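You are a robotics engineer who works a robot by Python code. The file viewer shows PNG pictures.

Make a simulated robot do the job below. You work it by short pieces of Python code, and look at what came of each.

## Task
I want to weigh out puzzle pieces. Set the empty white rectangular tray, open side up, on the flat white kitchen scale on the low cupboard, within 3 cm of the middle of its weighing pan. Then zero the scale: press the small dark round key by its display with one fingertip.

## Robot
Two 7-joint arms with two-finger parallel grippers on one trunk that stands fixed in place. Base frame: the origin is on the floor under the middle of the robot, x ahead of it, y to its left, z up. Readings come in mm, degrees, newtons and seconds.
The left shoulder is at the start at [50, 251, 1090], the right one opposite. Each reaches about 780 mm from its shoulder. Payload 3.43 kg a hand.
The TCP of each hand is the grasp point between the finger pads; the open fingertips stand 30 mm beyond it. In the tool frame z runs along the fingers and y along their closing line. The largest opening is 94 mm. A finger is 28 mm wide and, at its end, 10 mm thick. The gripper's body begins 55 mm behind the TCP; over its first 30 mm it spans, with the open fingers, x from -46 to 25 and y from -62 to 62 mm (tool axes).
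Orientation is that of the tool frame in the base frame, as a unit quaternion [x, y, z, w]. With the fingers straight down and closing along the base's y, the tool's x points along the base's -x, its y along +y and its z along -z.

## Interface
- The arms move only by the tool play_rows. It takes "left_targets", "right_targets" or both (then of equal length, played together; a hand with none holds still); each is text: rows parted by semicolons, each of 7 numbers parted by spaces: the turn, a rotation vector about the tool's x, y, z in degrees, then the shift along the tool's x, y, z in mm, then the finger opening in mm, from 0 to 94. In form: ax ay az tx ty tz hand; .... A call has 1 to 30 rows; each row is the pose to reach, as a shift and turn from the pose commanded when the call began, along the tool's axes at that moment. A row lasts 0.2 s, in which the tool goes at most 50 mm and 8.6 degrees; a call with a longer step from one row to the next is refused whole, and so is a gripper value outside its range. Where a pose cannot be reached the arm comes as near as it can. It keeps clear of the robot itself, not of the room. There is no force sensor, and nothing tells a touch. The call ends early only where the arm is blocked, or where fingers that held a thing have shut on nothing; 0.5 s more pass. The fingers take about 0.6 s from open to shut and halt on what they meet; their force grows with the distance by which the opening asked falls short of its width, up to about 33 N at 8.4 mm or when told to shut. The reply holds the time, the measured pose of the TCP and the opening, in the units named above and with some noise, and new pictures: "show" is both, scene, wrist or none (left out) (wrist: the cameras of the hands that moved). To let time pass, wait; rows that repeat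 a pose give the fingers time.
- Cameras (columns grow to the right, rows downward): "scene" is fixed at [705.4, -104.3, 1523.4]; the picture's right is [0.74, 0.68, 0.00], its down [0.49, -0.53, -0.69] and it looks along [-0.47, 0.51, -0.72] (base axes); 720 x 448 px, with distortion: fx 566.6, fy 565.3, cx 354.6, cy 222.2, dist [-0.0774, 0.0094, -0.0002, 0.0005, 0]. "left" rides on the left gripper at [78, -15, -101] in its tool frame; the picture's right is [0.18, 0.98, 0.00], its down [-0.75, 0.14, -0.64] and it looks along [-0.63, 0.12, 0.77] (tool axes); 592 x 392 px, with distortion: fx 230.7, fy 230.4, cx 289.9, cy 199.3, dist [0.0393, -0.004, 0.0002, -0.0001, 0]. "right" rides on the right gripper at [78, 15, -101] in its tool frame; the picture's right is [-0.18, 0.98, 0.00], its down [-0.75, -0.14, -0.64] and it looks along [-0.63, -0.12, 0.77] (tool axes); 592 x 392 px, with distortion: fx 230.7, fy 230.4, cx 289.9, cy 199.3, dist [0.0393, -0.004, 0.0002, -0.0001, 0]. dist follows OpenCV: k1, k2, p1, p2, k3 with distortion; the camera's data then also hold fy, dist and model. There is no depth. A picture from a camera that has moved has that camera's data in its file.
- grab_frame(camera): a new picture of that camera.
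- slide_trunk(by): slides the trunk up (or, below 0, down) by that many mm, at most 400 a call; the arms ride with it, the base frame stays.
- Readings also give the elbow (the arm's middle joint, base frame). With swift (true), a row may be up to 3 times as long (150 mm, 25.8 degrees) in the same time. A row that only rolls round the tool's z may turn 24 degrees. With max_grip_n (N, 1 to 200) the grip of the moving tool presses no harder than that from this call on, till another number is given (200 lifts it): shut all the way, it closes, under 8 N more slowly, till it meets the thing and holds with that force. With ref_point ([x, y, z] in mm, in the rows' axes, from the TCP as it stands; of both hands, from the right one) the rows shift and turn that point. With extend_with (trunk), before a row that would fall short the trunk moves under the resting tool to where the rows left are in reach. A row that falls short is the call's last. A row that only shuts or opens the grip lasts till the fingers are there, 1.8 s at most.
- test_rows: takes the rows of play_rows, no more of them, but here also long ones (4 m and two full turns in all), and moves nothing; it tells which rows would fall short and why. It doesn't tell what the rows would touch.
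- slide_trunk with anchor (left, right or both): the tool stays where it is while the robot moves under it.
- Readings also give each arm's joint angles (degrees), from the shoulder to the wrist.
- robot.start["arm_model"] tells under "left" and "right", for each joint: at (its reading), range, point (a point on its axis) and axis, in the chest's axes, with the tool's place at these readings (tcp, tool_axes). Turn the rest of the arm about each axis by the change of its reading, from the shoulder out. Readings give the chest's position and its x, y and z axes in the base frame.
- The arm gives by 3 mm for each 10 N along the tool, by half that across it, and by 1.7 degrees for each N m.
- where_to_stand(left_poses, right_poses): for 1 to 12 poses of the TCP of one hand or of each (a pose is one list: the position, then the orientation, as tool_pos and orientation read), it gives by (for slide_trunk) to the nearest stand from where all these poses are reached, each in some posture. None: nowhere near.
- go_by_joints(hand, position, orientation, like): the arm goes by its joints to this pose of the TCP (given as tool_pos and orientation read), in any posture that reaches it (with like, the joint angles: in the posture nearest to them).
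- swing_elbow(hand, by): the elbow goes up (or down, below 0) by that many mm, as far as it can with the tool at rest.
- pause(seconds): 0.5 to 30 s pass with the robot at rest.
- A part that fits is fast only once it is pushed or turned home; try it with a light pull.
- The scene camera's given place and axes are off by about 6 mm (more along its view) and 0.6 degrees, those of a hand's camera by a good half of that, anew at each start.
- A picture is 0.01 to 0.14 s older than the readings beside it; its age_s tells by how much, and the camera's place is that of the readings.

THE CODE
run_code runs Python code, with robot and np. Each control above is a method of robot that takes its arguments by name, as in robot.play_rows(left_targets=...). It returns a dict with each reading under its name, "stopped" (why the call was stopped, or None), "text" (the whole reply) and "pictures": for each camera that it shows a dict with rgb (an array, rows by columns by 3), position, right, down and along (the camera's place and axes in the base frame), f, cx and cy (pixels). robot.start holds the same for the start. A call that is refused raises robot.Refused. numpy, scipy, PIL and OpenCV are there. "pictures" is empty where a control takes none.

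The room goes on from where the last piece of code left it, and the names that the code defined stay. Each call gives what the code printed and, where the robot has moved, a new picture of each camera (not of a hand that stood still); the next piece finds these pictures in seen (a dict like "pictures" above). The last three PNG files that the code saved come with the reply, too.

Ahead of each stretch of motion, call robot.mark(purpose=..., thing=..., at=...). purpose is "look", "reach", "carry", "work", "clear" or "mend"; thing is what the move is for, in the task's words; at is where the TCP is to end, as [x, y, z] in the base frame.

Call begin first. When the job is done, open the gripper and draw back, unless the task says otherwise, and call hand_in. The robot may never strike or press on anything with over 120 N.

Request:
begin()

```text
The code runs in /workdir/runs/start0.
time: 0.0
left_tool_pos: [332.2, 435.0, 1040.5]
left_orientation: [-0.002, 1.0, 0.0, 0.001]
left_width: 93.8
left_joint angles: [5.8, 115.0, 4.4, 110.8, 116.9, -90.5, 20.7]
left_elbow: [59.4, 518.8, 1220.7]
right_tool_pos: [341.9, 5.4, 1067.5]
right_orientation: [0.0, 1.0, 0.0, -0.001]
right_width: 94.1
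right_joint angles: [113.4, 9.1, -83.0, 95.7, -65.7, 97.7, -90.3]
right_elbow: [318.3, -278.0, 1211.3]
trunk travel left (down, up): [-306.0, 126.0]
chest position: [-1.5, -0.5, 1090.8]
chest axes: [[1.0, 0.0, 0.0], [0.0, 1.0, 0.0], [0.0, 0.0, 1.0]]
at 0 s; pictures: scene, right, left
```

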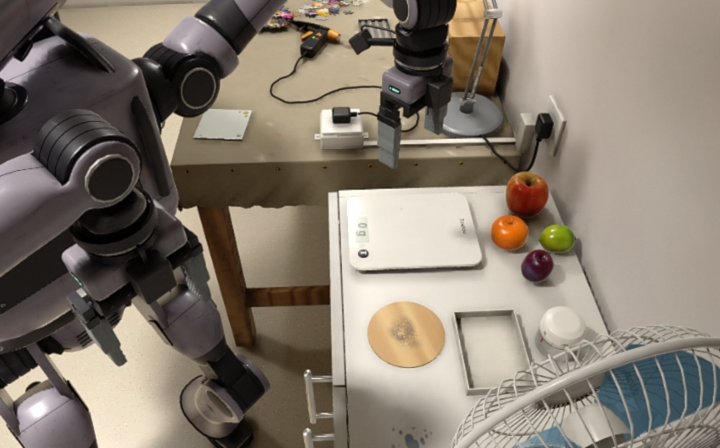

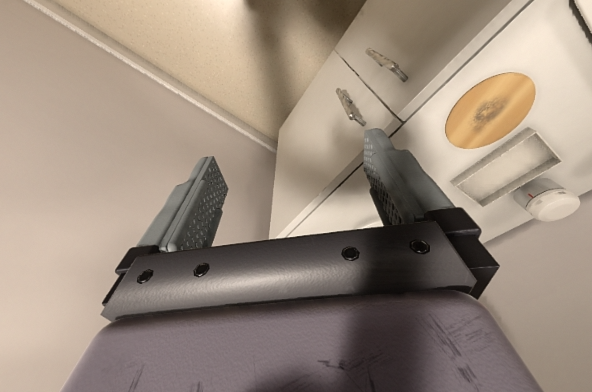

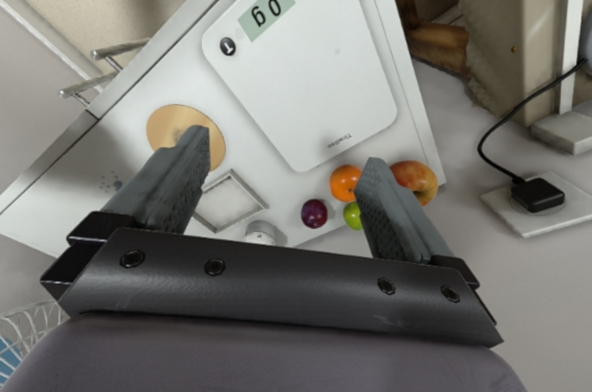

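```python
import cv2, json
from PIL import Image
S=robot.start
print(S.keys())
for k,v in S['pictures'].items():
    print(k,{a:(b if a!='rgb' else b.shape) for a,b in v.items()})
print(S['arm_model'])
for k,v in S['pictures'].items():
    im=Image.fromarray(v['rgb']); im.resize((im.width*2,im.height*2),Image.LANCZOS).save(f'{k}0.png')
```

```text
dict_keys(['stopped', 'text', 'time', 'left_tool_pos', 'left_orientation', 'left_width', 'left_joint angles', 'left_elbow', 'right_tool_pos', 'right_orientation', 'right_width', 'right_joint angles', 'right_elbow', 'trunk travel left (down, up)', 'chest position', 'chest axes', 'pictures', 'arm_model'])
scene {'position': array([ 705.4, -104.3, 1523.4]), 'right': array([0.7362, 0.6767, 0.    ]), 'down': array([ 0.4886, -0.5316, -0.6919]), 'along': array([-0.4682,  0.5094, -0.722 ]), 'f': 566.6, 'cx': 354.6, 'cy': 222.2, 'fy': 565.3, 'dist': array([-0.0774,  0.0094, -0.0002,  0.0005,  0.    ]), 'model': 'radial', 'age_s': 0.052, 'rgb': (448, 720, 3)}
right {'position': array([ 263.3,   20.2, 1168.8]), 'right': array([0.1852, 0.9827, 0.    ]), 'down': array([ 0.7531, -0.1419,  0.6425]), 'along': array([ 0.6313, -0.119 , -0.7663]), 'f': 230.7, 'cx': 289.9, 'cy': 199.3, 'fy': 230.4, 'dist': array([ 0.0393, -0.004 ,  0.0002, -0.0001,  0.    ]), 'model': 'radial', 'age_s': 0.049, 'rgb': (392, 592, 3)}
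left {'position': array([ 255.9,  422.4, 1142.4]), 'right': array([-1.844e-01,  9.829e-01, -6.000e-04]), 'down': array([0.7529, 0.1417, 0.6427]), 'along': array([ 0.6318,  0.1181, -0.7662]), 'f': 230.7, 'cx': 289.9, 'cy': 199.3, 'fy': 230.4, 'dist': array([ 0.0393, -0.004 ,  0.0002, -0.0001,  0.    ]), 'model': 'radial', 'age_s': 0.022, 'rgb': (392, 592, 3)}
{'left': {'at': [5.82, 114.97, 4.37, 110.77, 116.89, -90.52, 20.68], 'range': [[-66.0, 170.0], [-23.0, 147.0], [-147.0, 147.0], [2.0, 144.0], [-164.0, 164.0], [-115.0, 115.0], [-172.0, 172.0]], 'point': [[50.0, 186.7, 0.0], [50.0, 251.1, 0.0], [46.2, 332.1, 37.5], [57.0, 520.3, 128.4], [149.4, 504.6, 138.3], [332.7, 435.8, 140.3], [332.8, 435.8, 85.3]], 'axis': [[0.0, -1.0, 0.0], [0.9948, 0.0, 0.1014], [0.0428, -0.9066, -0.4199], [0.1675, 0.4209, -0.8915], [-0.9361, 0.3515, -0.0099], [-0.3515, -0.9362, -0.0006], [-0.0011, -0.0002, 1.0]], 'slides': [False, False, False, False, False, False, False], 'tcp': [333.0, 435.8, -49.7], 'tool_axes': [[-1.0, -0.0017, -0.0011], [-0.0017, 1.0, 0.0002], [0.0011, 0.0002, -1.0]]}, 'right': {'at': [113.39, 9.14, -83.01, 95.73, -65.72, 97.71, -90.3], 'range': [[-66.0, 170.0], [-23.0, 147.0], [-147.0, 147.0], [2.0, 144.0], [-164.0, 164.0], [-115.0, 115.0], [-172.0, 172.0]], 'point': [[50.0, -186.7, 0.0], [50.0, -251.1, 0.0], [130.9, -265.3, 35.0], [321.6, -278.8, 120.1], [340.3, -188.7, 140.6], [341.4, 5.4, 166.9], [341.4, 5.4, 111.9]], 'axis': [[0.0, -1.0, 0.0], [0.397, 0.0, -0.9178], [0.9062, -0.1588, 0.3919], [-0.4118, -0.1202, 0.9033], [0.0053, 0.9909, 0.1342], [-1.0, 0.0054, 0.0], [0.0, 0.0001, -1.0]], 'slides': [False, False, False, False, False, False, False], 'tcp': [341.4, 5.4, -23.1], 'tool_axes': [[-1.0, 0.0001, 0.0], [0.0001, 1.0, 0.0001], [0.0, 0.0001, -1.0]]}}
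at 0 s; pictures: scene0.png, right0.png, left0.png
```

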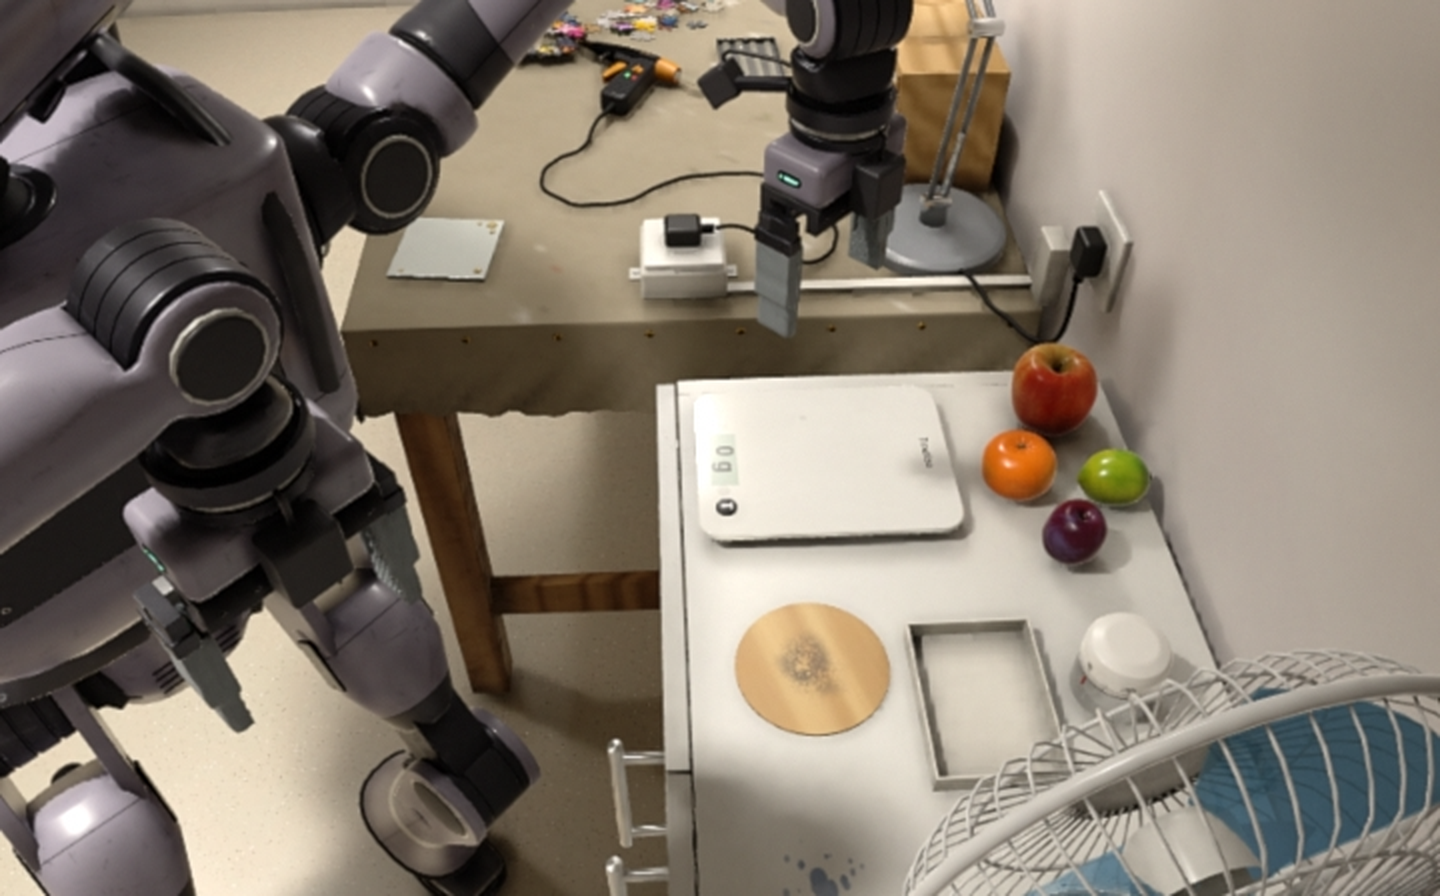

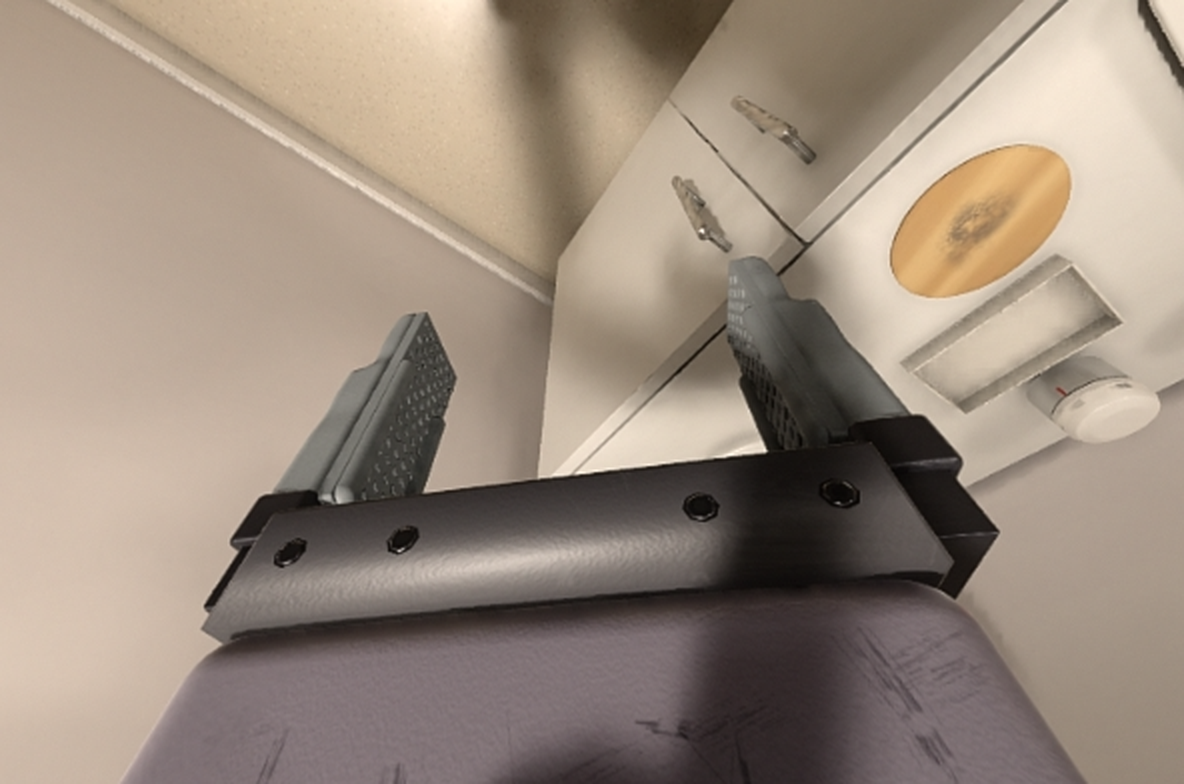

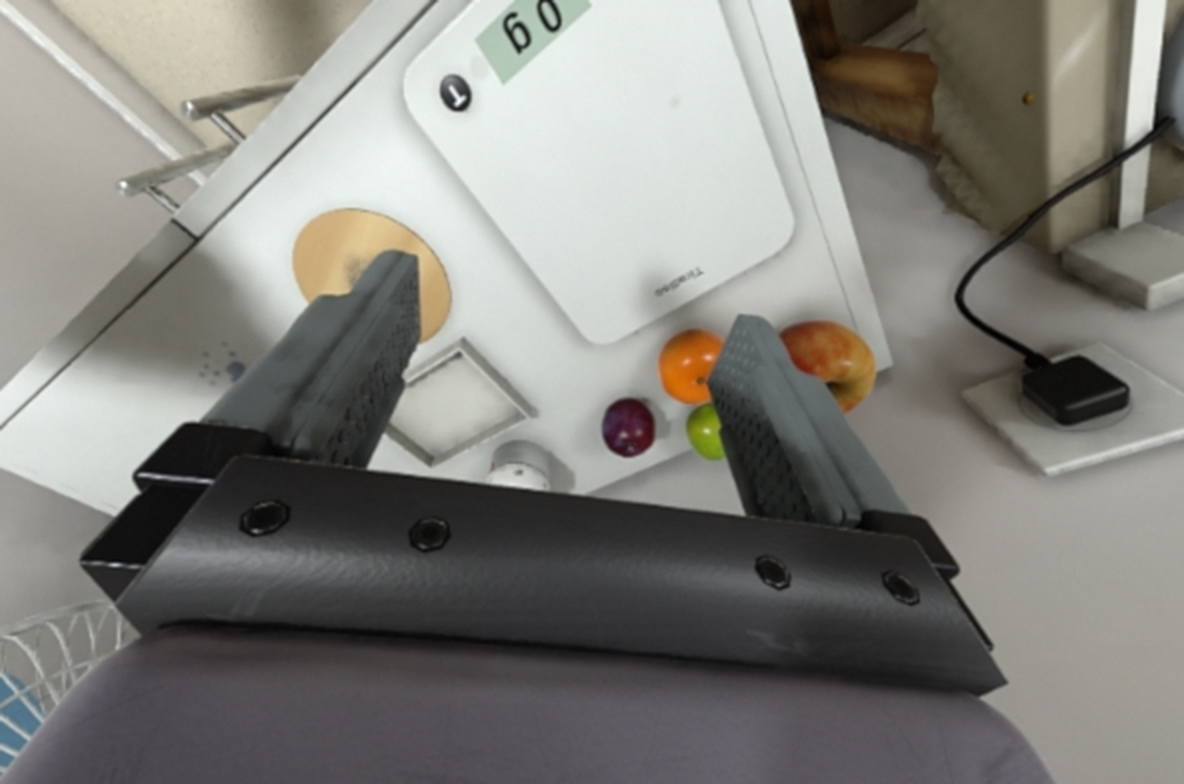

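```python
from scipy.spatial.transform import Rotation as Rot
from scipy.optimize import least_squares
from PIL import ImageDraw
def Kd(c): return np.array([[c['f'],0,c['cx']],[0,c['fy'],c['cy']],[0,0,1.]]), np.array(c['dist'],float)
def Rc(c):
    R=np.array([c['right'],c['down'],c['along']],float)
    u,s,vt=np.linalg.svd(R); return u@vt
def ray(c,u,v):
    K,d=Kd(c)
    p=cv2.undistortPointsIter(np.array([[[u,v]]],float),K,d,None,None,(3,100,1e-9))[0,0]
    r=Rc(c).T@np.array([p[0],p[1],1.]); return np.array(c['position'],float), r/np.linalg.norm(r)
def proj(c,P):
    K,d=Kd(c); P=np.atleast_2d(np.array(P,float))
    q=(P-c['position'])@Rc(c).T
    return cv2.projectPoints(q,np.zeros(3),np.zeros(3),K,d)[0][:,0]
def onz(c,u,v,z):
    o,r=ray(c,u,v); return o+r*(z-o[2])/r[2]
def tri(obs):
    A=np.zeros((3,3));b=np.zeros(3)
    for c,u,v in obs:
        o,r=ray(c,u,v); M=np.eye(3)-np.outer(r,r); A+=M;b+=M@o
    P=np.linalg.solve(A,b)
    return P,[np.round(proj(c,P)[0]-[u,v],1) for c,u,v in obs]
def crop(c,box,s,name,pts=None,step=10):
    x0,y0,x1,y1=box
    im=Image.fromarray(c['rgb'][y0:y1,x0:x1]).resize(((x1-x0)*s,(y1-y0)*s),Image.BICUBIC)
    d=ImageDraw.Draw(im)
    for x in range((x0//step+1)*step,x1,step):
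        X=(x-x0+.5)*s; d.line([X,0,X,6],fill='red'); d.text((X-8,8),str(x),fill='red')
    for y in range((y0//step+1)*step,y1,step):
        Y=(y-y0+.5)*s; d.line([0,Y,6,Y],fill='red'); d.text((8,Y-5),str(y),fill='red')
    if pts is not None:
        for p in pts:
            X=(p[0]-x0+.5)*s;Y=(p[1]-y0+.5)*s; d.ellipse([X-2,Y-2,X+2,Y+2],fill='lime')
    im.save(name)
def avg(cam,n=6):
    fr=[robot.grab_frame(camera=cam)['pictures'][cam] for i in range(n)]
    c=dict(fr[-1]); c['rgb']=np.mean([f['rgb'] for f in fr],0).round().astype(np.uint8)
    for k in ['position','right','down','along']: c[k]=np.mean([f[k] for f in fr],0)
    return c
np.set_printoptions(precision=2,suppress=True)
sc0=avg('scene');l0=avg('left');r0=avg('right')
crop(sc0,(440,290,600,410),7,'a.png')
crop(r0,(435,110,592,235),7,'b.png')
crop(l0,(175,150,295,255),8,'c.png')
```

```text
at 0 s; pictures: a.png, b.png, c.png
```

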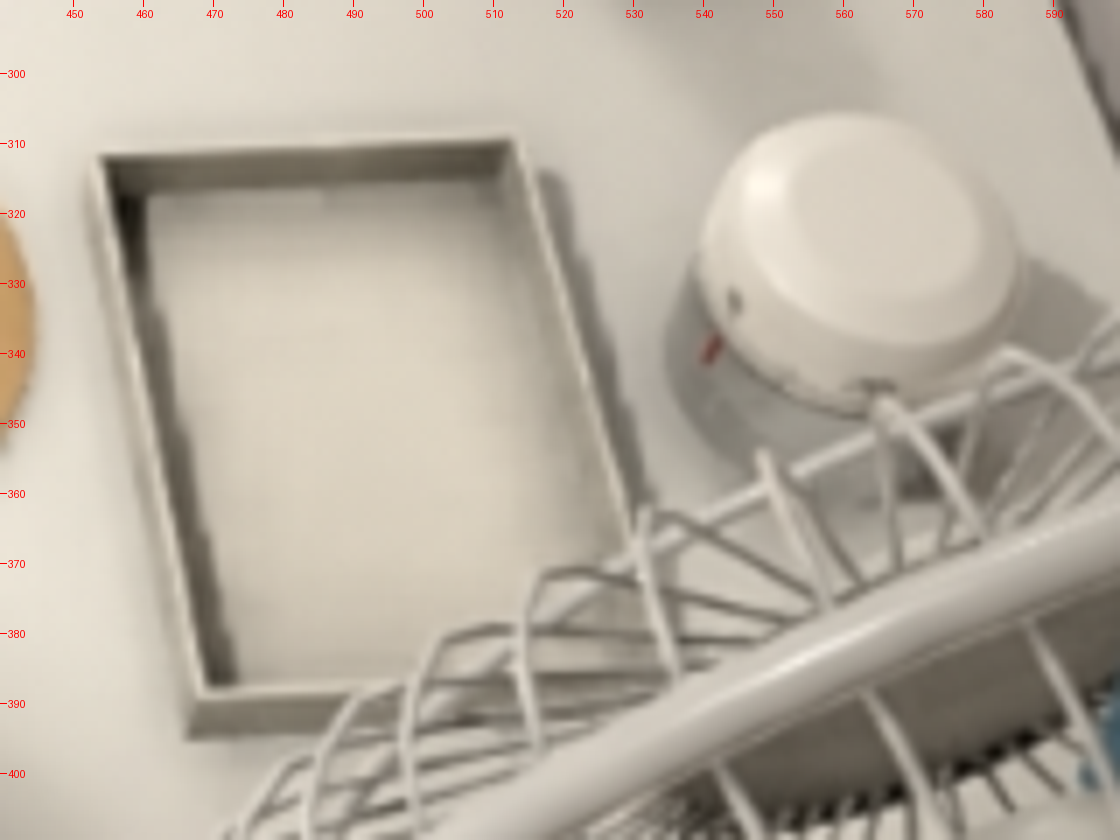

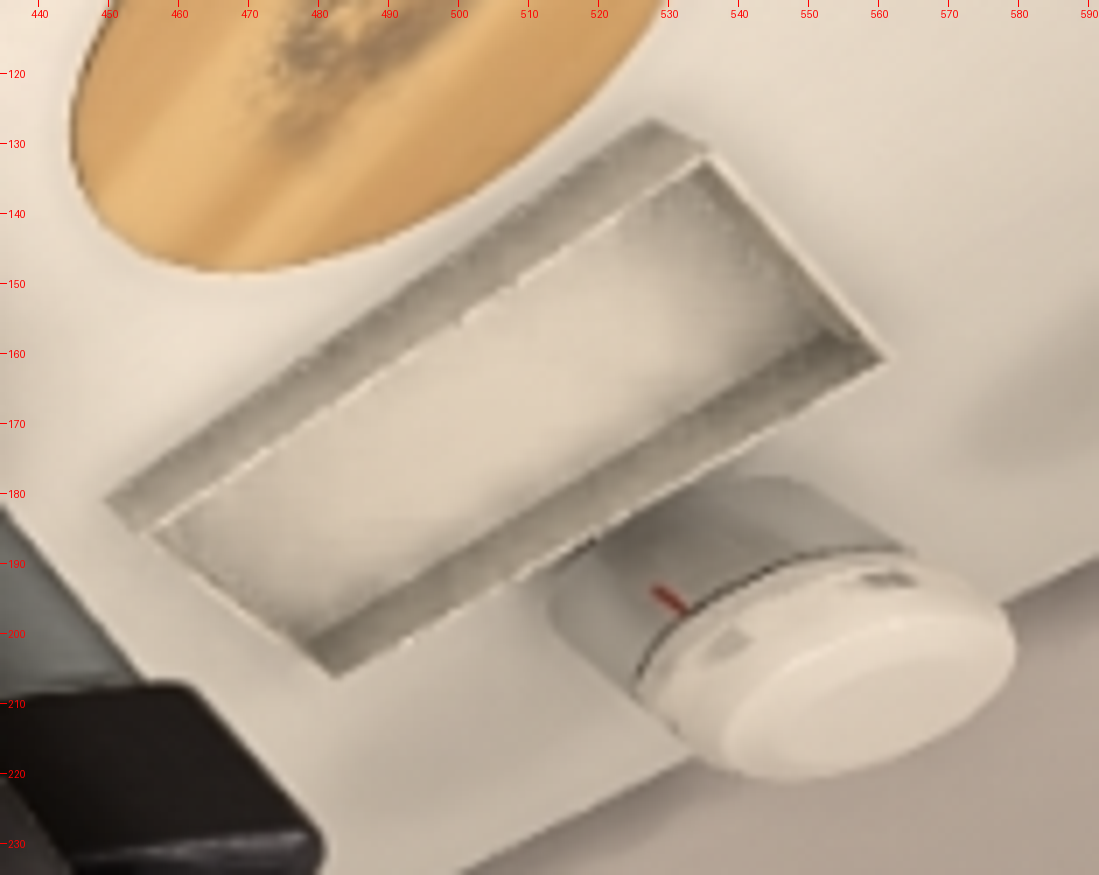

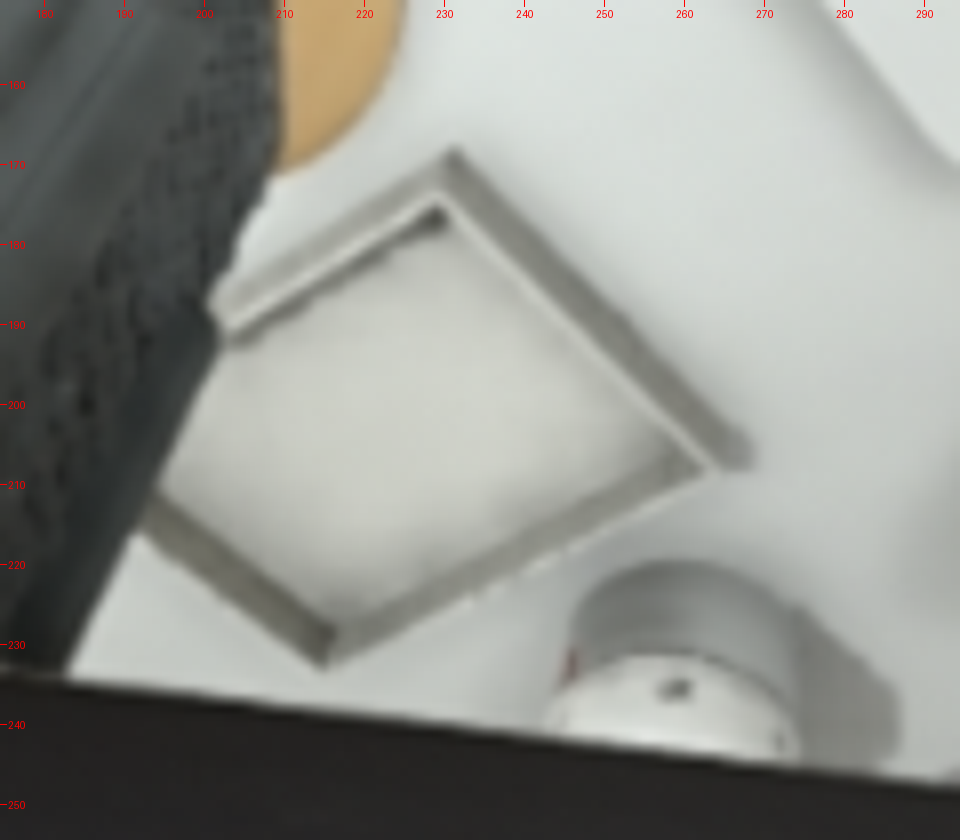

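```python
A=tri([(sc0,452.8,311.3),(r0,535.6,131.0),(l0,229.3,173.7)]);print('A',A)
B=tri([(sc0,513.2,308.9),(r0,561.6,160.8),(l0,264.3,208.5)]);print('B',B)
C=tri([(r0,482.2,207.0),(l0,214.7,233.8)]);print('C',C)
D=tri([(sc0,467.6,389.0),(r0,454.6,186.0)]);print('D',D)
Ab=tri([(r0,527.6,126.2),(l0,231.2,167.6)]);print('Ab',Ab)
Db=tri([(sc0,466.2,395.2),(r0,449,180.7)]);print('Db',Db)
print('timer top',tri([(sc0,565.5,322),(r0,558,209)]))
crop(sc0,(335,180,500,285),7,'a.png')
crop(l0,(190,0,410,185),5,'b.png')
crop(r0,(480,0,592,110),7,'c.png')
```

```text
A (array([484.56, 359.91, 819.49]), [array([ 2.6, -1.3]), array([-0.9, -0.8]), array([-1.7, -1. ])])
B (array([550.25, 425.24, 820.15]), [array([ 2.9, -1.4]), array([-0.2, -0.7]), array([-1.7, -1.3])])
C (array([640.65, 336.32, 820.82]), [array([0.1, 0.3]), array([ 0. , -0.3])])
D (array([572.98, 266.81, 821.94]), [array([ 0.9, -1.7]), array([-1.8, -0. ])])
Ab (array([485.26, 362.45, 802.57]), [array([-0. , -0.3]), array([-0. ,  0.2])])
Db (array([573.73, 266.76, 804.12]), [array([ 0.7, -1.4]), array([-1.4, -0. ])])
timer top (array([623.96, 422.06, 860.59]), [array([ 0.3, -1. ]), array([-1.3, -0.1])])
at 0 s; pictures: a.png, b.png, c.png
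```

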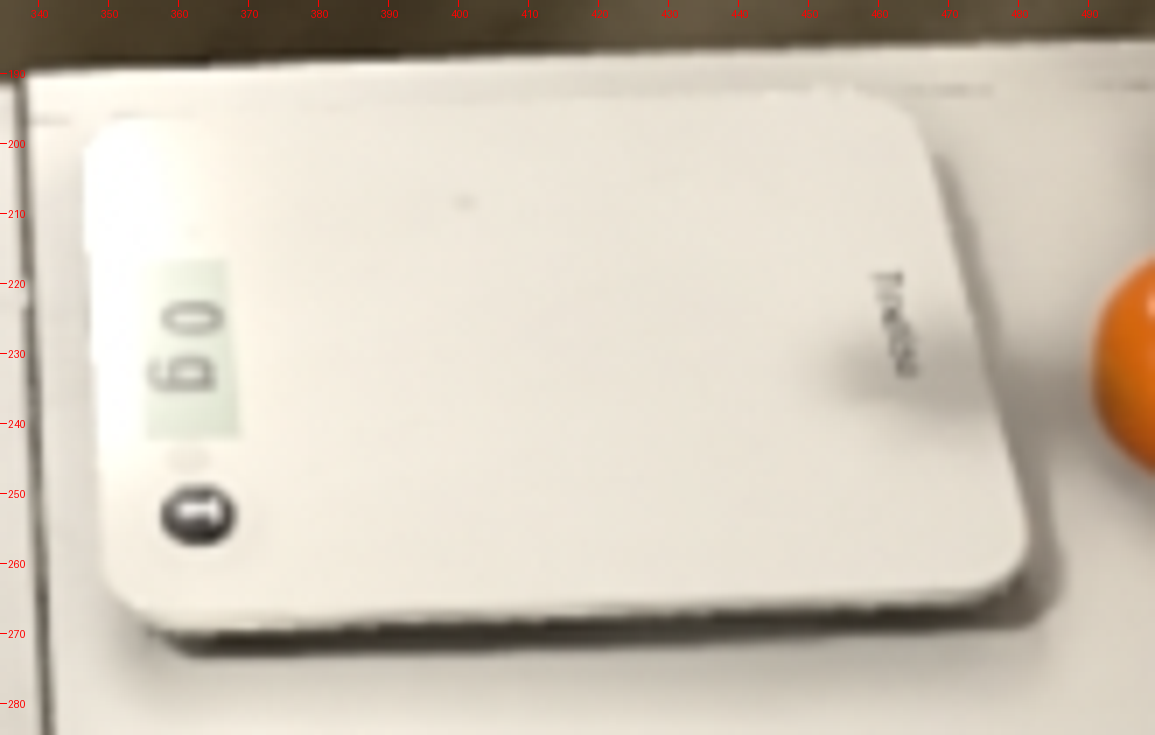

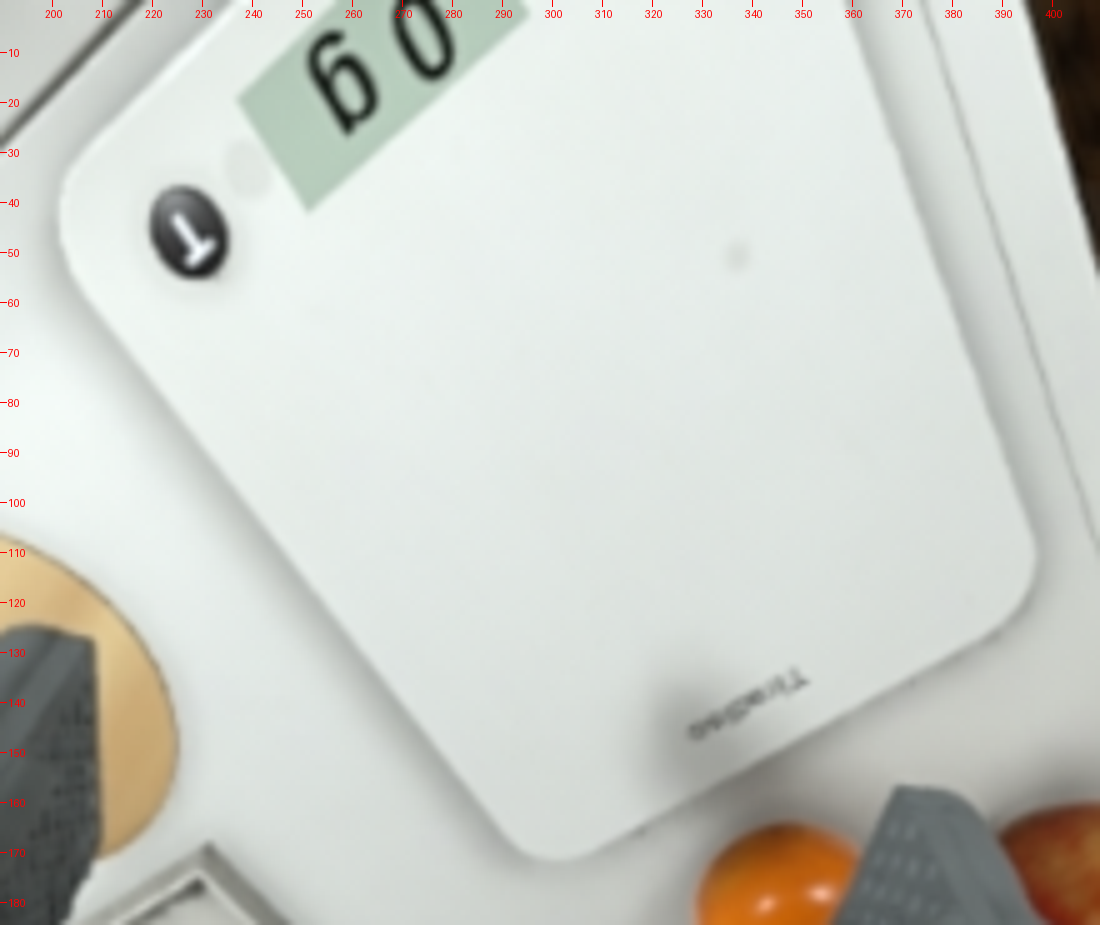

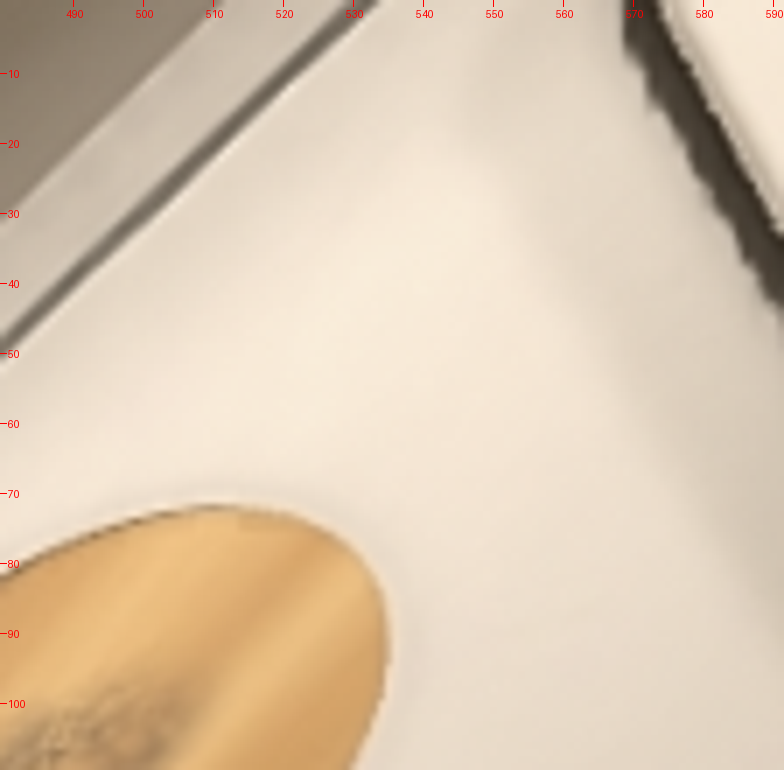

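```python
print('key',tri([(sc0,362.8,253.0),(l0,227.4,45.8)]))
print('disp1',tri([(sc0,369,242.1),(l0,251.2,42.0)]))
print('disp2',tri([(sc0,367,216.5),(l0,295.5,2.2)]))
print('disp3',tri([(sc0,355.3,242.3),(l0,236.6,19.3)]))
print('spot',tri([(sc0,400.8,208.4),(l0,336.8,50.8)]))
print('T',tri([(sc0,461.5,218.7),(l0,348.5,135.2)]))
def ortho(c,z,name,x=(200,800),y=(50,750),s=1.6):
    # picture: right = -y, up = +x
    W=int((y[1]-y[0])*s);H=int((x[1]-x[0])*s)
    yy,xx=np.meshgrid(y[1]-np.arange(W)/s,x[1]-np.arange(H)/s)
    P=np.stack([xx.ravel(),yy.ravel(),np.full(xx.size,z)],1)
    uv=proj(c,P).reshape(H,W,2).astype(np.float32)
    q=(P-c['position'])@Rc(c).T
    bad=((q[:,2]<=0)|(np.hypot(q[:,0],q[:,1])/np.abs(q[:,2])>1.7)).reshape(H,W)
    im=cv2.remap(c['rgb'],uv[...,0],uv[...,1],cv2.INTER_CUBIC); im[bad]=0
    im=Image.fromarray(im);d=ImageDraw.Draw(im)
    for X in range((x[0]//50+1)*50,x[1],50):
        d.text((2,(x[1]-X)*s-5),str(X),fill='red')
        for Y in range((y[0]//50+1)*50,y[1],50):
            u,v=(y[1]-Y)*s,(x[1]-X)*s; d.line([u-3,v,u+3,v],fill='red');d.line([u,v-3,u,v+3],fill='red')
            d.text((u-8,2),str(Y),fill='red')
    im.save(name)
ortho(sc0,820,'a.png');ortho(l0,820,'b.png');ortho(r0,820,'c.png')
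```

```text
key (array([305.6 , 355.15, 814.43]), [array([1.9, 0.1]), array([-1.7, -2.8])])
disp1 (array([296.42, 381.75, 812.71]), [array([ 2.1, -0. ]), array([-1.9, -3.3])])
disp2 (array([252.83, 425.82, 811.  ]), [array([2.1, 0. ]), array([-1.7, -4.1])])
disp3 (array([279.5 , 364.99, 812.89]), [array([1.7, 0.1]), array([-1.6, -3. ])])
spot (array([285.33, 481.48, 813.79]), [array([ 2.8, -0.6]), array([-2.2, -4.1])])
T (array([381.31, 529.6 , 819.82]), [array([ 2.6, -1.4]), array([-2.2, -2.7])])
at 0 s; pictures: a.png, b.png, c.png
```

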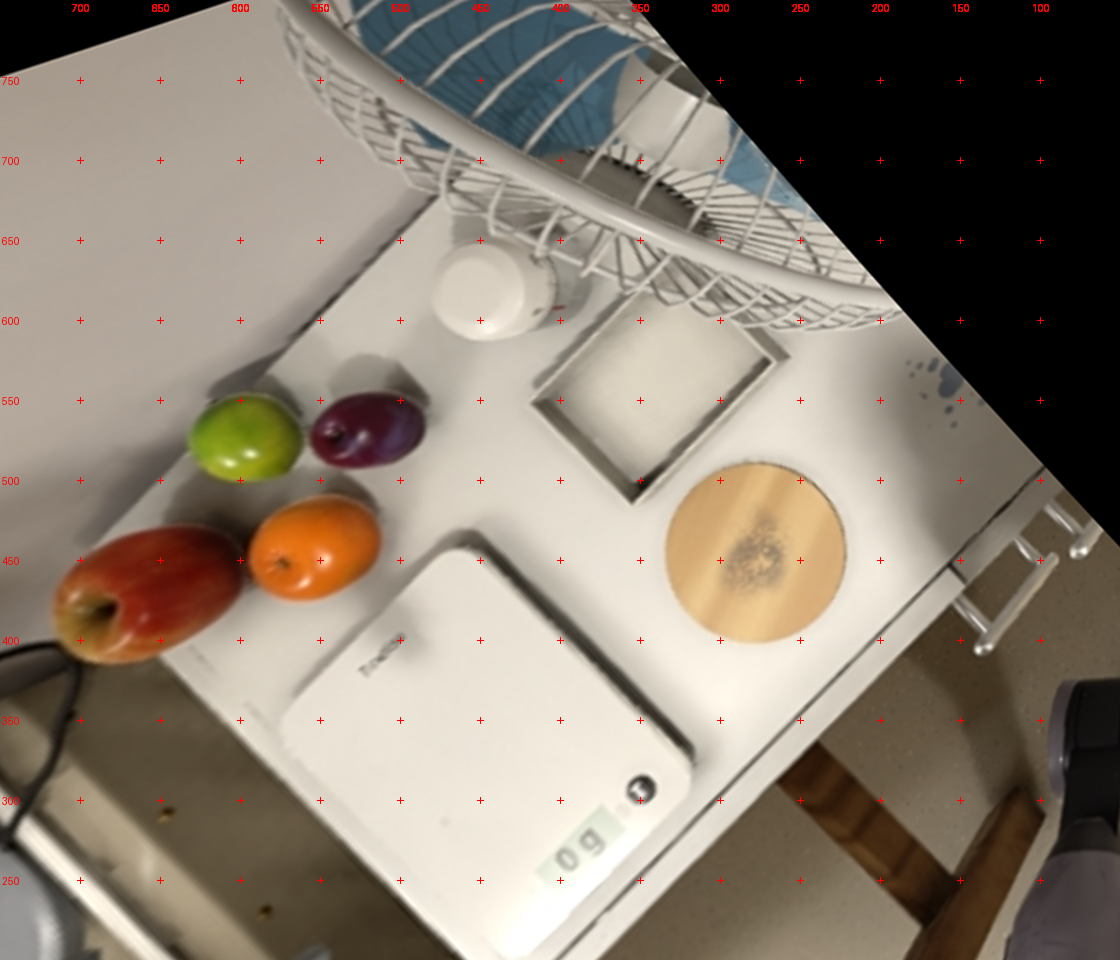

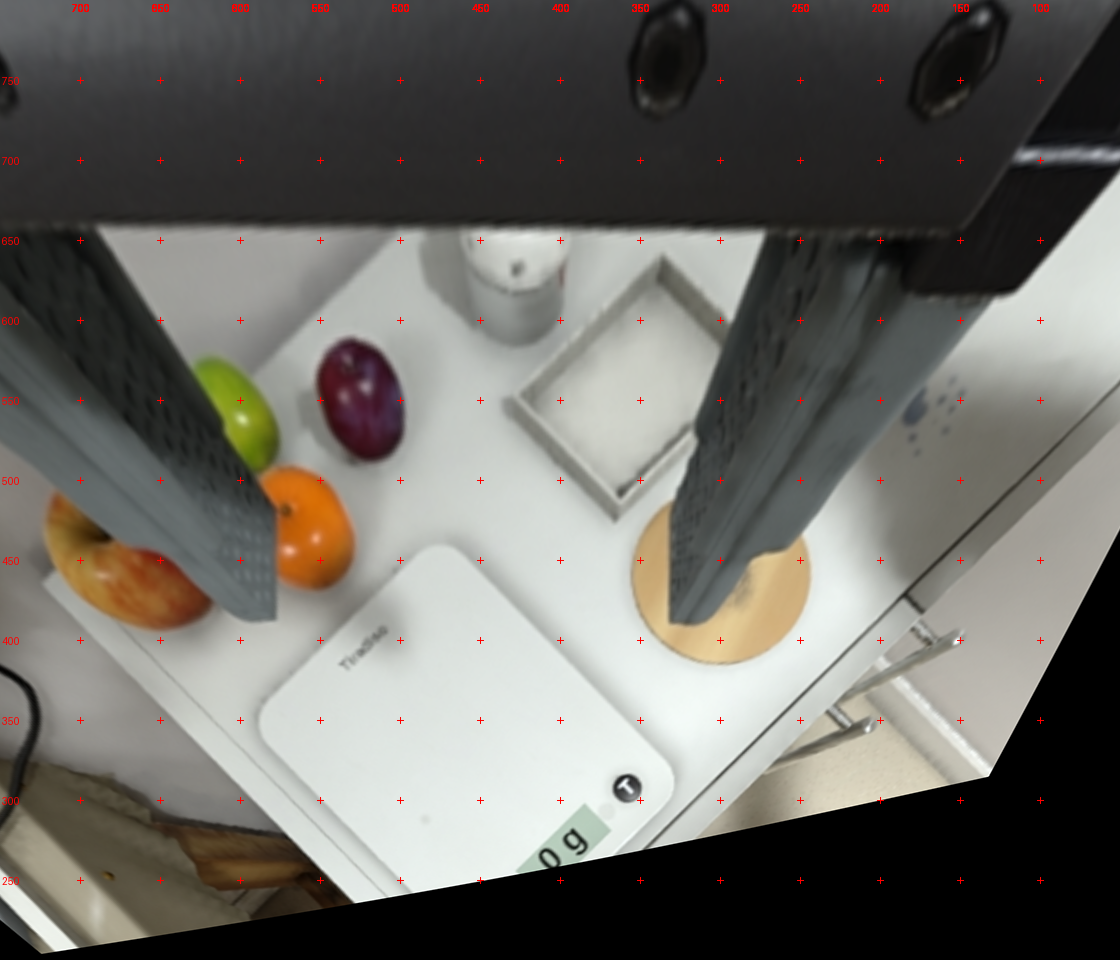

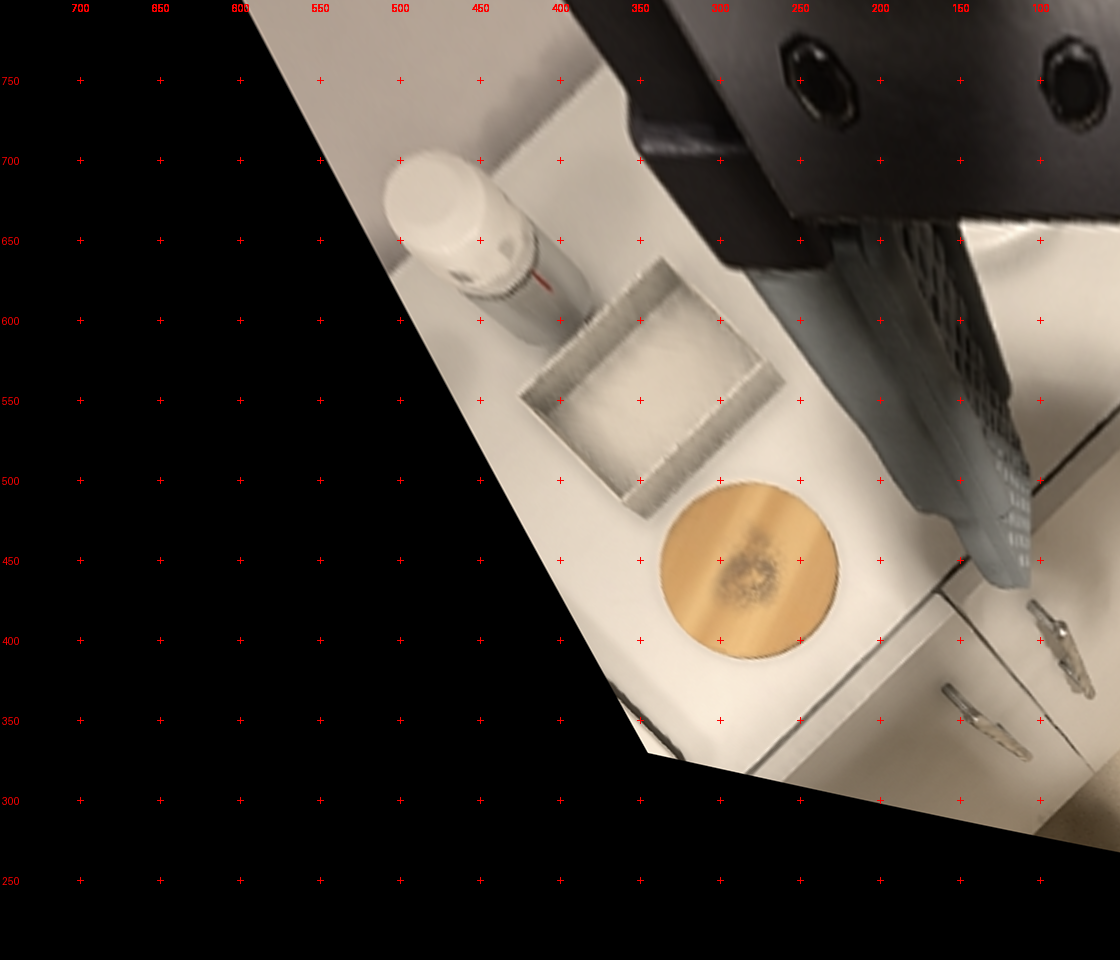

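```python
# visual hull of the fan cage from scene + left + right views
import matplotlib.path as mp
```

```text
Traceback (most recent call last):
  File "code5", line 3, in <module>
    import matplotlib.path as mp
ModuleNotFoundError: No module named 'matplotlib'
at 0 s; pictures: none, as the robot has not moved
```

```python
def inpoly(uv,poly,pad=1500):
    m=np.zeros((2*pad+500,2*pad+800),np.uint8); cv2.fillPoly(m,[np.array(poly,np.int32)+pad],1)
    i=np.clip((uv+pad).round().astype(int),0,[m.shape[1]-1,m.shape[0]-1]); return m[i[:,1],i[:,0]]>0
g=np.stack(np.meshgrid(np.arange(400,900,8.),np.arange(-100,450,8.),np.arange(820,1400,8.)),-1).reshape(-1,3)
ps=[(452,448),(457,428),(470,408),(492,387),(516,370),(550,354),(585,337),(630,326),(670,325),(720,335),(1000,400),(1000,800),(440,800)]
pl=[(-150,340),(0,315),(28,304),(60,301),(120,228),(460,268),(500,345),(600,900),(-300,900)]
pr=[(103,320),(135,258),(360,225),(440,207),(500,265),(484,298),(530,392),(900,392),(900,1500),(-400,1500),(-400,392),(60,392)]
m=inpoly(proj(sc0,g),ps)&inpoly(proj(l0,g),pl)&inpoly(proj(r0,g),pr)
H=g[m]
for z in range(820,1400,48):
    h=H[(H[:,2]>=z)&(H[:,2]<z+48)]
    if len(h):
        d=np.hypot(h[:,0]-529,h[:,1]-313);print(z,d.min().round(),h[d.argmin()])
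def Rdown(yaw): # tool y points to base angle yaw
    y=np.array([np.cos(np.radians(yaw)),np.sin(np.radians(yaw)),0]);z=np.array([0,0,-1.]);return Rot.from_matrix(np.stack([np.cross(y,z),y,z],1))
rd=[robot.grab_frame(camera='left') for i in range(5)]
print(rd[0].keys())
cmd={'p':np.array(S['left_tool_pos'],float),'R':Rot.from_quat(S['left_orientation']),'w':94.}
def rows(poses):
    out=[]
    for p,R,w in poses:
        rv=(cmd['R'].inv()*R).as_rotvec(degrees=True);t=cmd['R'].inv().apply(np.array(p)-cmd['p'])
        out.append(' '.join(f'{x:.2f}' for x in [*rv,*t,w]))
    return '; '.join(out)
def ease(n):
    t=np.arange(1,n+1)/n; return (1-np.cos(np.pi*t))/2
def bez(ctrl,R1,w1,n):
    from math import comb
    P=np.array([cmd['p']]+[np.array(c,float) for c in ctrl]);k=len(P)-1
    t=np.linspace(0,1,400);cur=sum(comb(k,i)*(t**i*(1-t)**(k-i))[:,None]*P[i] for i in range(k+1))
    L=np.r_[0,np.cumsum(np.linalg.norm(np.diff(cur,axis=0),axis=1))]+t*1e-9
    dv=(cmd['R'].inv()*R1).as_rotvec()
    return [(np.array([np.interp(s*L[-1],L,cur[:,j]) for j in range(3)]),cmd['R']*Rot.from_rotvec(dv*s),cmd['w']+(w1-cmd['w'])*s) for s in ease(n)]
def play(poses,**k):
    r=robot.play_rows(left_targets=rows(poses),**k)
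    cmd['p'],cmd['R'],cmd['w']=np.array(poses[-1][0],float),poses[-1][1],poses[-1][2]
    print(r['text']); return r
Rg=Rdown(44.5)
path=bez([[500,331,1020],[529,313,905]],Rg,30,10)
print(rows(path))
print(robot.test_rows(left_targets=rows(path+[([529,313,838],Rg,30),([529,313,900],Rg,0),([305,421,900],Rg,0),([305,421,850],Rg,0),([280,330,850],Rg,60)]))['text'])
```

```text
code6:4: RuntimeWarning: invalid value encountered in cast
  i=np.clip((uv+pad).round().astype(int),0,[m.shape[1]-1,m.shape[0]-1]); return m[i[:,1],i[:,0]]>0
820 105.0 [608. 244. 860.]
868 100.0 [608. 252. 876.]
916 102.0 [616. 260. 916.]
964 120.0 [632. 252. 964.]
1012 140.0 [ 640.  228. 1012.]
1060 155.0 [ 664.  236. 1060.]
1108 173.0 [ 680.  228. 1108.]
1156 197.0 [ 688.  196. 1156.]
1204 223.0 [ 688.  156. 1204.]
1252 252.0 [ 704.  132. 1252.]
1300 281.0 [ 712.  100. 1300.]
1348 344.0 [ 792.   92. 1348.]
dict_keys(['stopped', 'text', 'taken', 'pictures'])
0.00 0.00 1.12 -5.88 -3.68 0.77 92.43; 0.00 0.01 4.37 -22.90 -14.32 3.40 87.89; 0.01 0.02 9.43 -49.22 -30.79 8.89 80.81; 0.02 0.04 15.80 -81.84 -51.21 18.69 71.89; 0.02 0.05 22.86 -116.68 -73.01 34.44 62.00; 0.03 0.07 29.93 -148.69 -93.06 56.93 52.11; 0.04 0.09 36.30 -173.02 -108.32 84.25 43.19; 0.04 0.10 41.36 -187.58 -117.46 110.61 36.11; 0.04 0.11 44.61 -194.24 -121.65 129.25 31.57; 0.05 0.11 45.73 -196.04 -122.79 135.89 30.00
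left hand would fall short: row 11 (row 11: joint 1, 2 at its end (1 is at the shoulder); short by 12.0 mm and 0.0 degrees; another posture of the arm reaches the last pose; with extend_with the robot looks for a place from which the rows are in reach)
at 0 s; pictures: scene
```

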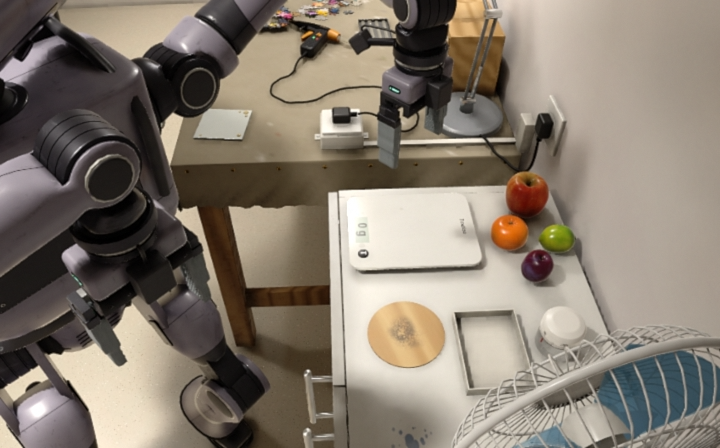

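```python
AM=S['arm_model']['left']
def fk(q,chest=np.array(S['chest position'])):
    R=np.eye(3);t=np.zeros(3);pts=[]
    for i in range(7):
        p=np.array(AM['point'][i]);a=np.array(AM['axis'][i]);a=a/np.linalg.norm(a)
        pts.append(R@p+t+chest)
        Ri=Rot.from_rotvec(a*np.radians(q[i]-AM['at'][i])).as_matrix()
        t=t+R@(p-Ri@p);R=R@Ri
    return R@np.array(AM['tcp'])+t+chest, Rot.from_matrix(R@np.array(AM['tool_axes']).T), np.array(pts)
lo,hi=np.array(AM['range']).T
def ik(p,R,q0,ez,chest=np.array(S['chest position'])):
    def f(q):
        P,Q,pts=fk(q,chest);return np.r_[P-p,(Q*R.inv()).as_rotvec()*300,(pts[3][2]-ez)*0.05,(q-q0)*1e-3]
    s=least_squares(f,np.clip(q0,lo+.1,hi-.1),bounds=(lo,hi));return s.x,np.linalg.norm(s.fun[:6]),fk(s.x,chest)[2][3]
q0=np.array(AM['at'])
for name,p in [('pre',[529,313,905]),('grasp',[529,313,838]),('place',[305,421,850]),('key',[280,330,850])]:
    q=q0.copy()
    for ez in [1250,1220,1190,1160,1130,1100,1060,1020,980]:
        q,e,el=ik(np.array(p),Rg,q,ez);print(name,q.round(),round(e,1),el.round())
print(robot.where_to_stand(left_poses=[[529,313,838,*Rg.as_quat()],[305,421,850,*Rg.as_quat()]])['text'])
```

```text
pre [-60. 147.  36.  77. 126. -65. -22.] 0.1 [ 278.  403. 1206.]
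pre [-60. 147.  36.  77. 126. -65. -22.] 0.0 [ 278.  403. 1206.]
pre [-63. 144.  44.  77. 120. -69. -20.] 0.0 [ 276.  416. 1190.]
pre [-66. 142.  50.  77. 115. -72. -18.] 0.0 [ 275.  424. 1178.]
pre [-66. 142.  50.  77. 115. -72. -18.] 0.0 [ 275.  424. 1178.]
pre [-66. 142.  50.  77. 115. -72. -18.] 0.1 [ 275.  424. 1178.]
pre [-66. 142.  50.  77. 115. -72. -18.] 0.1 [ 275.  424. 1178.]
pre [-66. 142.  50.  77. 115. -72. -18.] 0.1 [ 275.  424. 1178.]
pre [-66. 142.  50.  77. 115. -72. -18.] 0.2 [ 275.  424. 1178.]
grasp [-66. 147.  34.  78. 124. -56. -21.] 8.2 [ 289.  403. 1180.]
grasp [-66. 147.  34.  78. 124. -56. -21.] 8.2 [ 289.  403. 1180.]
grasp [-66. 147.  34.  78. 124. -56. -21.] 8.2 [ 289.  403. 1180.]
grasp [-66. 147.  34.  78. 124. -56. -21.] 8.2 [ 289.  403. 1180.]
grasp [-66. 147.  34.  78. 124. -56. -21.] 8.2 [ 289.  403. 1180.]
grasp [-66. 147.  34.  78. 124. -56. -21.] 8.2 [ 289.  403. 1180.]
grasp [-66. 147.  34.  78. 124. -56. -21.] 8.2 [ 289.  403. 1180.]
grasp [-66. 147.  34.  78. 124. -56. -21.] 8.2 [ 289.  403. 1180.]
grasp [-66. 147.  34.  78. 124. -56. -21.] 8.2 [ 289.  403. 1180.]
place [-18. 127. -17. 124. 106. -42. -19.] 0.0 [ 120.  492. 1250.]
place [-14. 119. -15. 124. 100. -51. -16.] 0.0 [ 100.  515. 1220.]
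place [ -9. 111. -15. 124.  96. -58. -15.] 0.0 [  84.  530. 1190.]
place [ -3. 105. -17. 124.  92. -65. -14.] 0.0 [  71.  540. 1160.]
place [  9.  99. -25. 124.  88. -72. -14.] 0.0 [  61.  546. 1130.]
place [ 48.  94. -60. 124.  85. -78. -15.] 0.0 [  53.  549. 1100.]
place [ 139.   96. -147.  124.   81.  -86.  -15.] 0.0 [  47.  548. 1063.]
place [ 139.   97. -147.  124.   81.  -86.  -16.] 0.2 [  46.  548. 1063.]
place [ 139.   97. -147.  124.   81.  -86.  -16.] 0.4 [  46.  548. 1062.]
key [-27. 129.  -1. 137.  93. -43.  10.] 0.0 [ 152.  481. 1250.]
key [-27. 121.   2. 137.  90. -51.  10.] 0.0 [ 137.  505. 1220.]
key [-28. 114.   7. 137.  88. -59.  10.] 0.0 [ 125.  521. 1190.]
key [-32. 107.  13. 137.  85. -66.  10.] 0.0 [ 114.  533. 1160.]
key [-39. 101.  23. 137.  83. -72.   9.] 0.0 [ 105.  541. 1130.]
key [-64.  96.  50. 137.  81. -79.   8.] 0.0 [  97.  545. 1100.]
key [-66.  96.  52. 137.  81. -79.   8.] 0.1 [  96.  545. 1099.]
key [-66.  96.  52. 137.  81. -79.   8.] 0.1 [  96.  545. 1099.]
key [-66.  96.  52. 137.  81. -79.   8.] 0.2 [  96.  545. 1099.]
by: 0.0
at 0 s; pictures: scene
```

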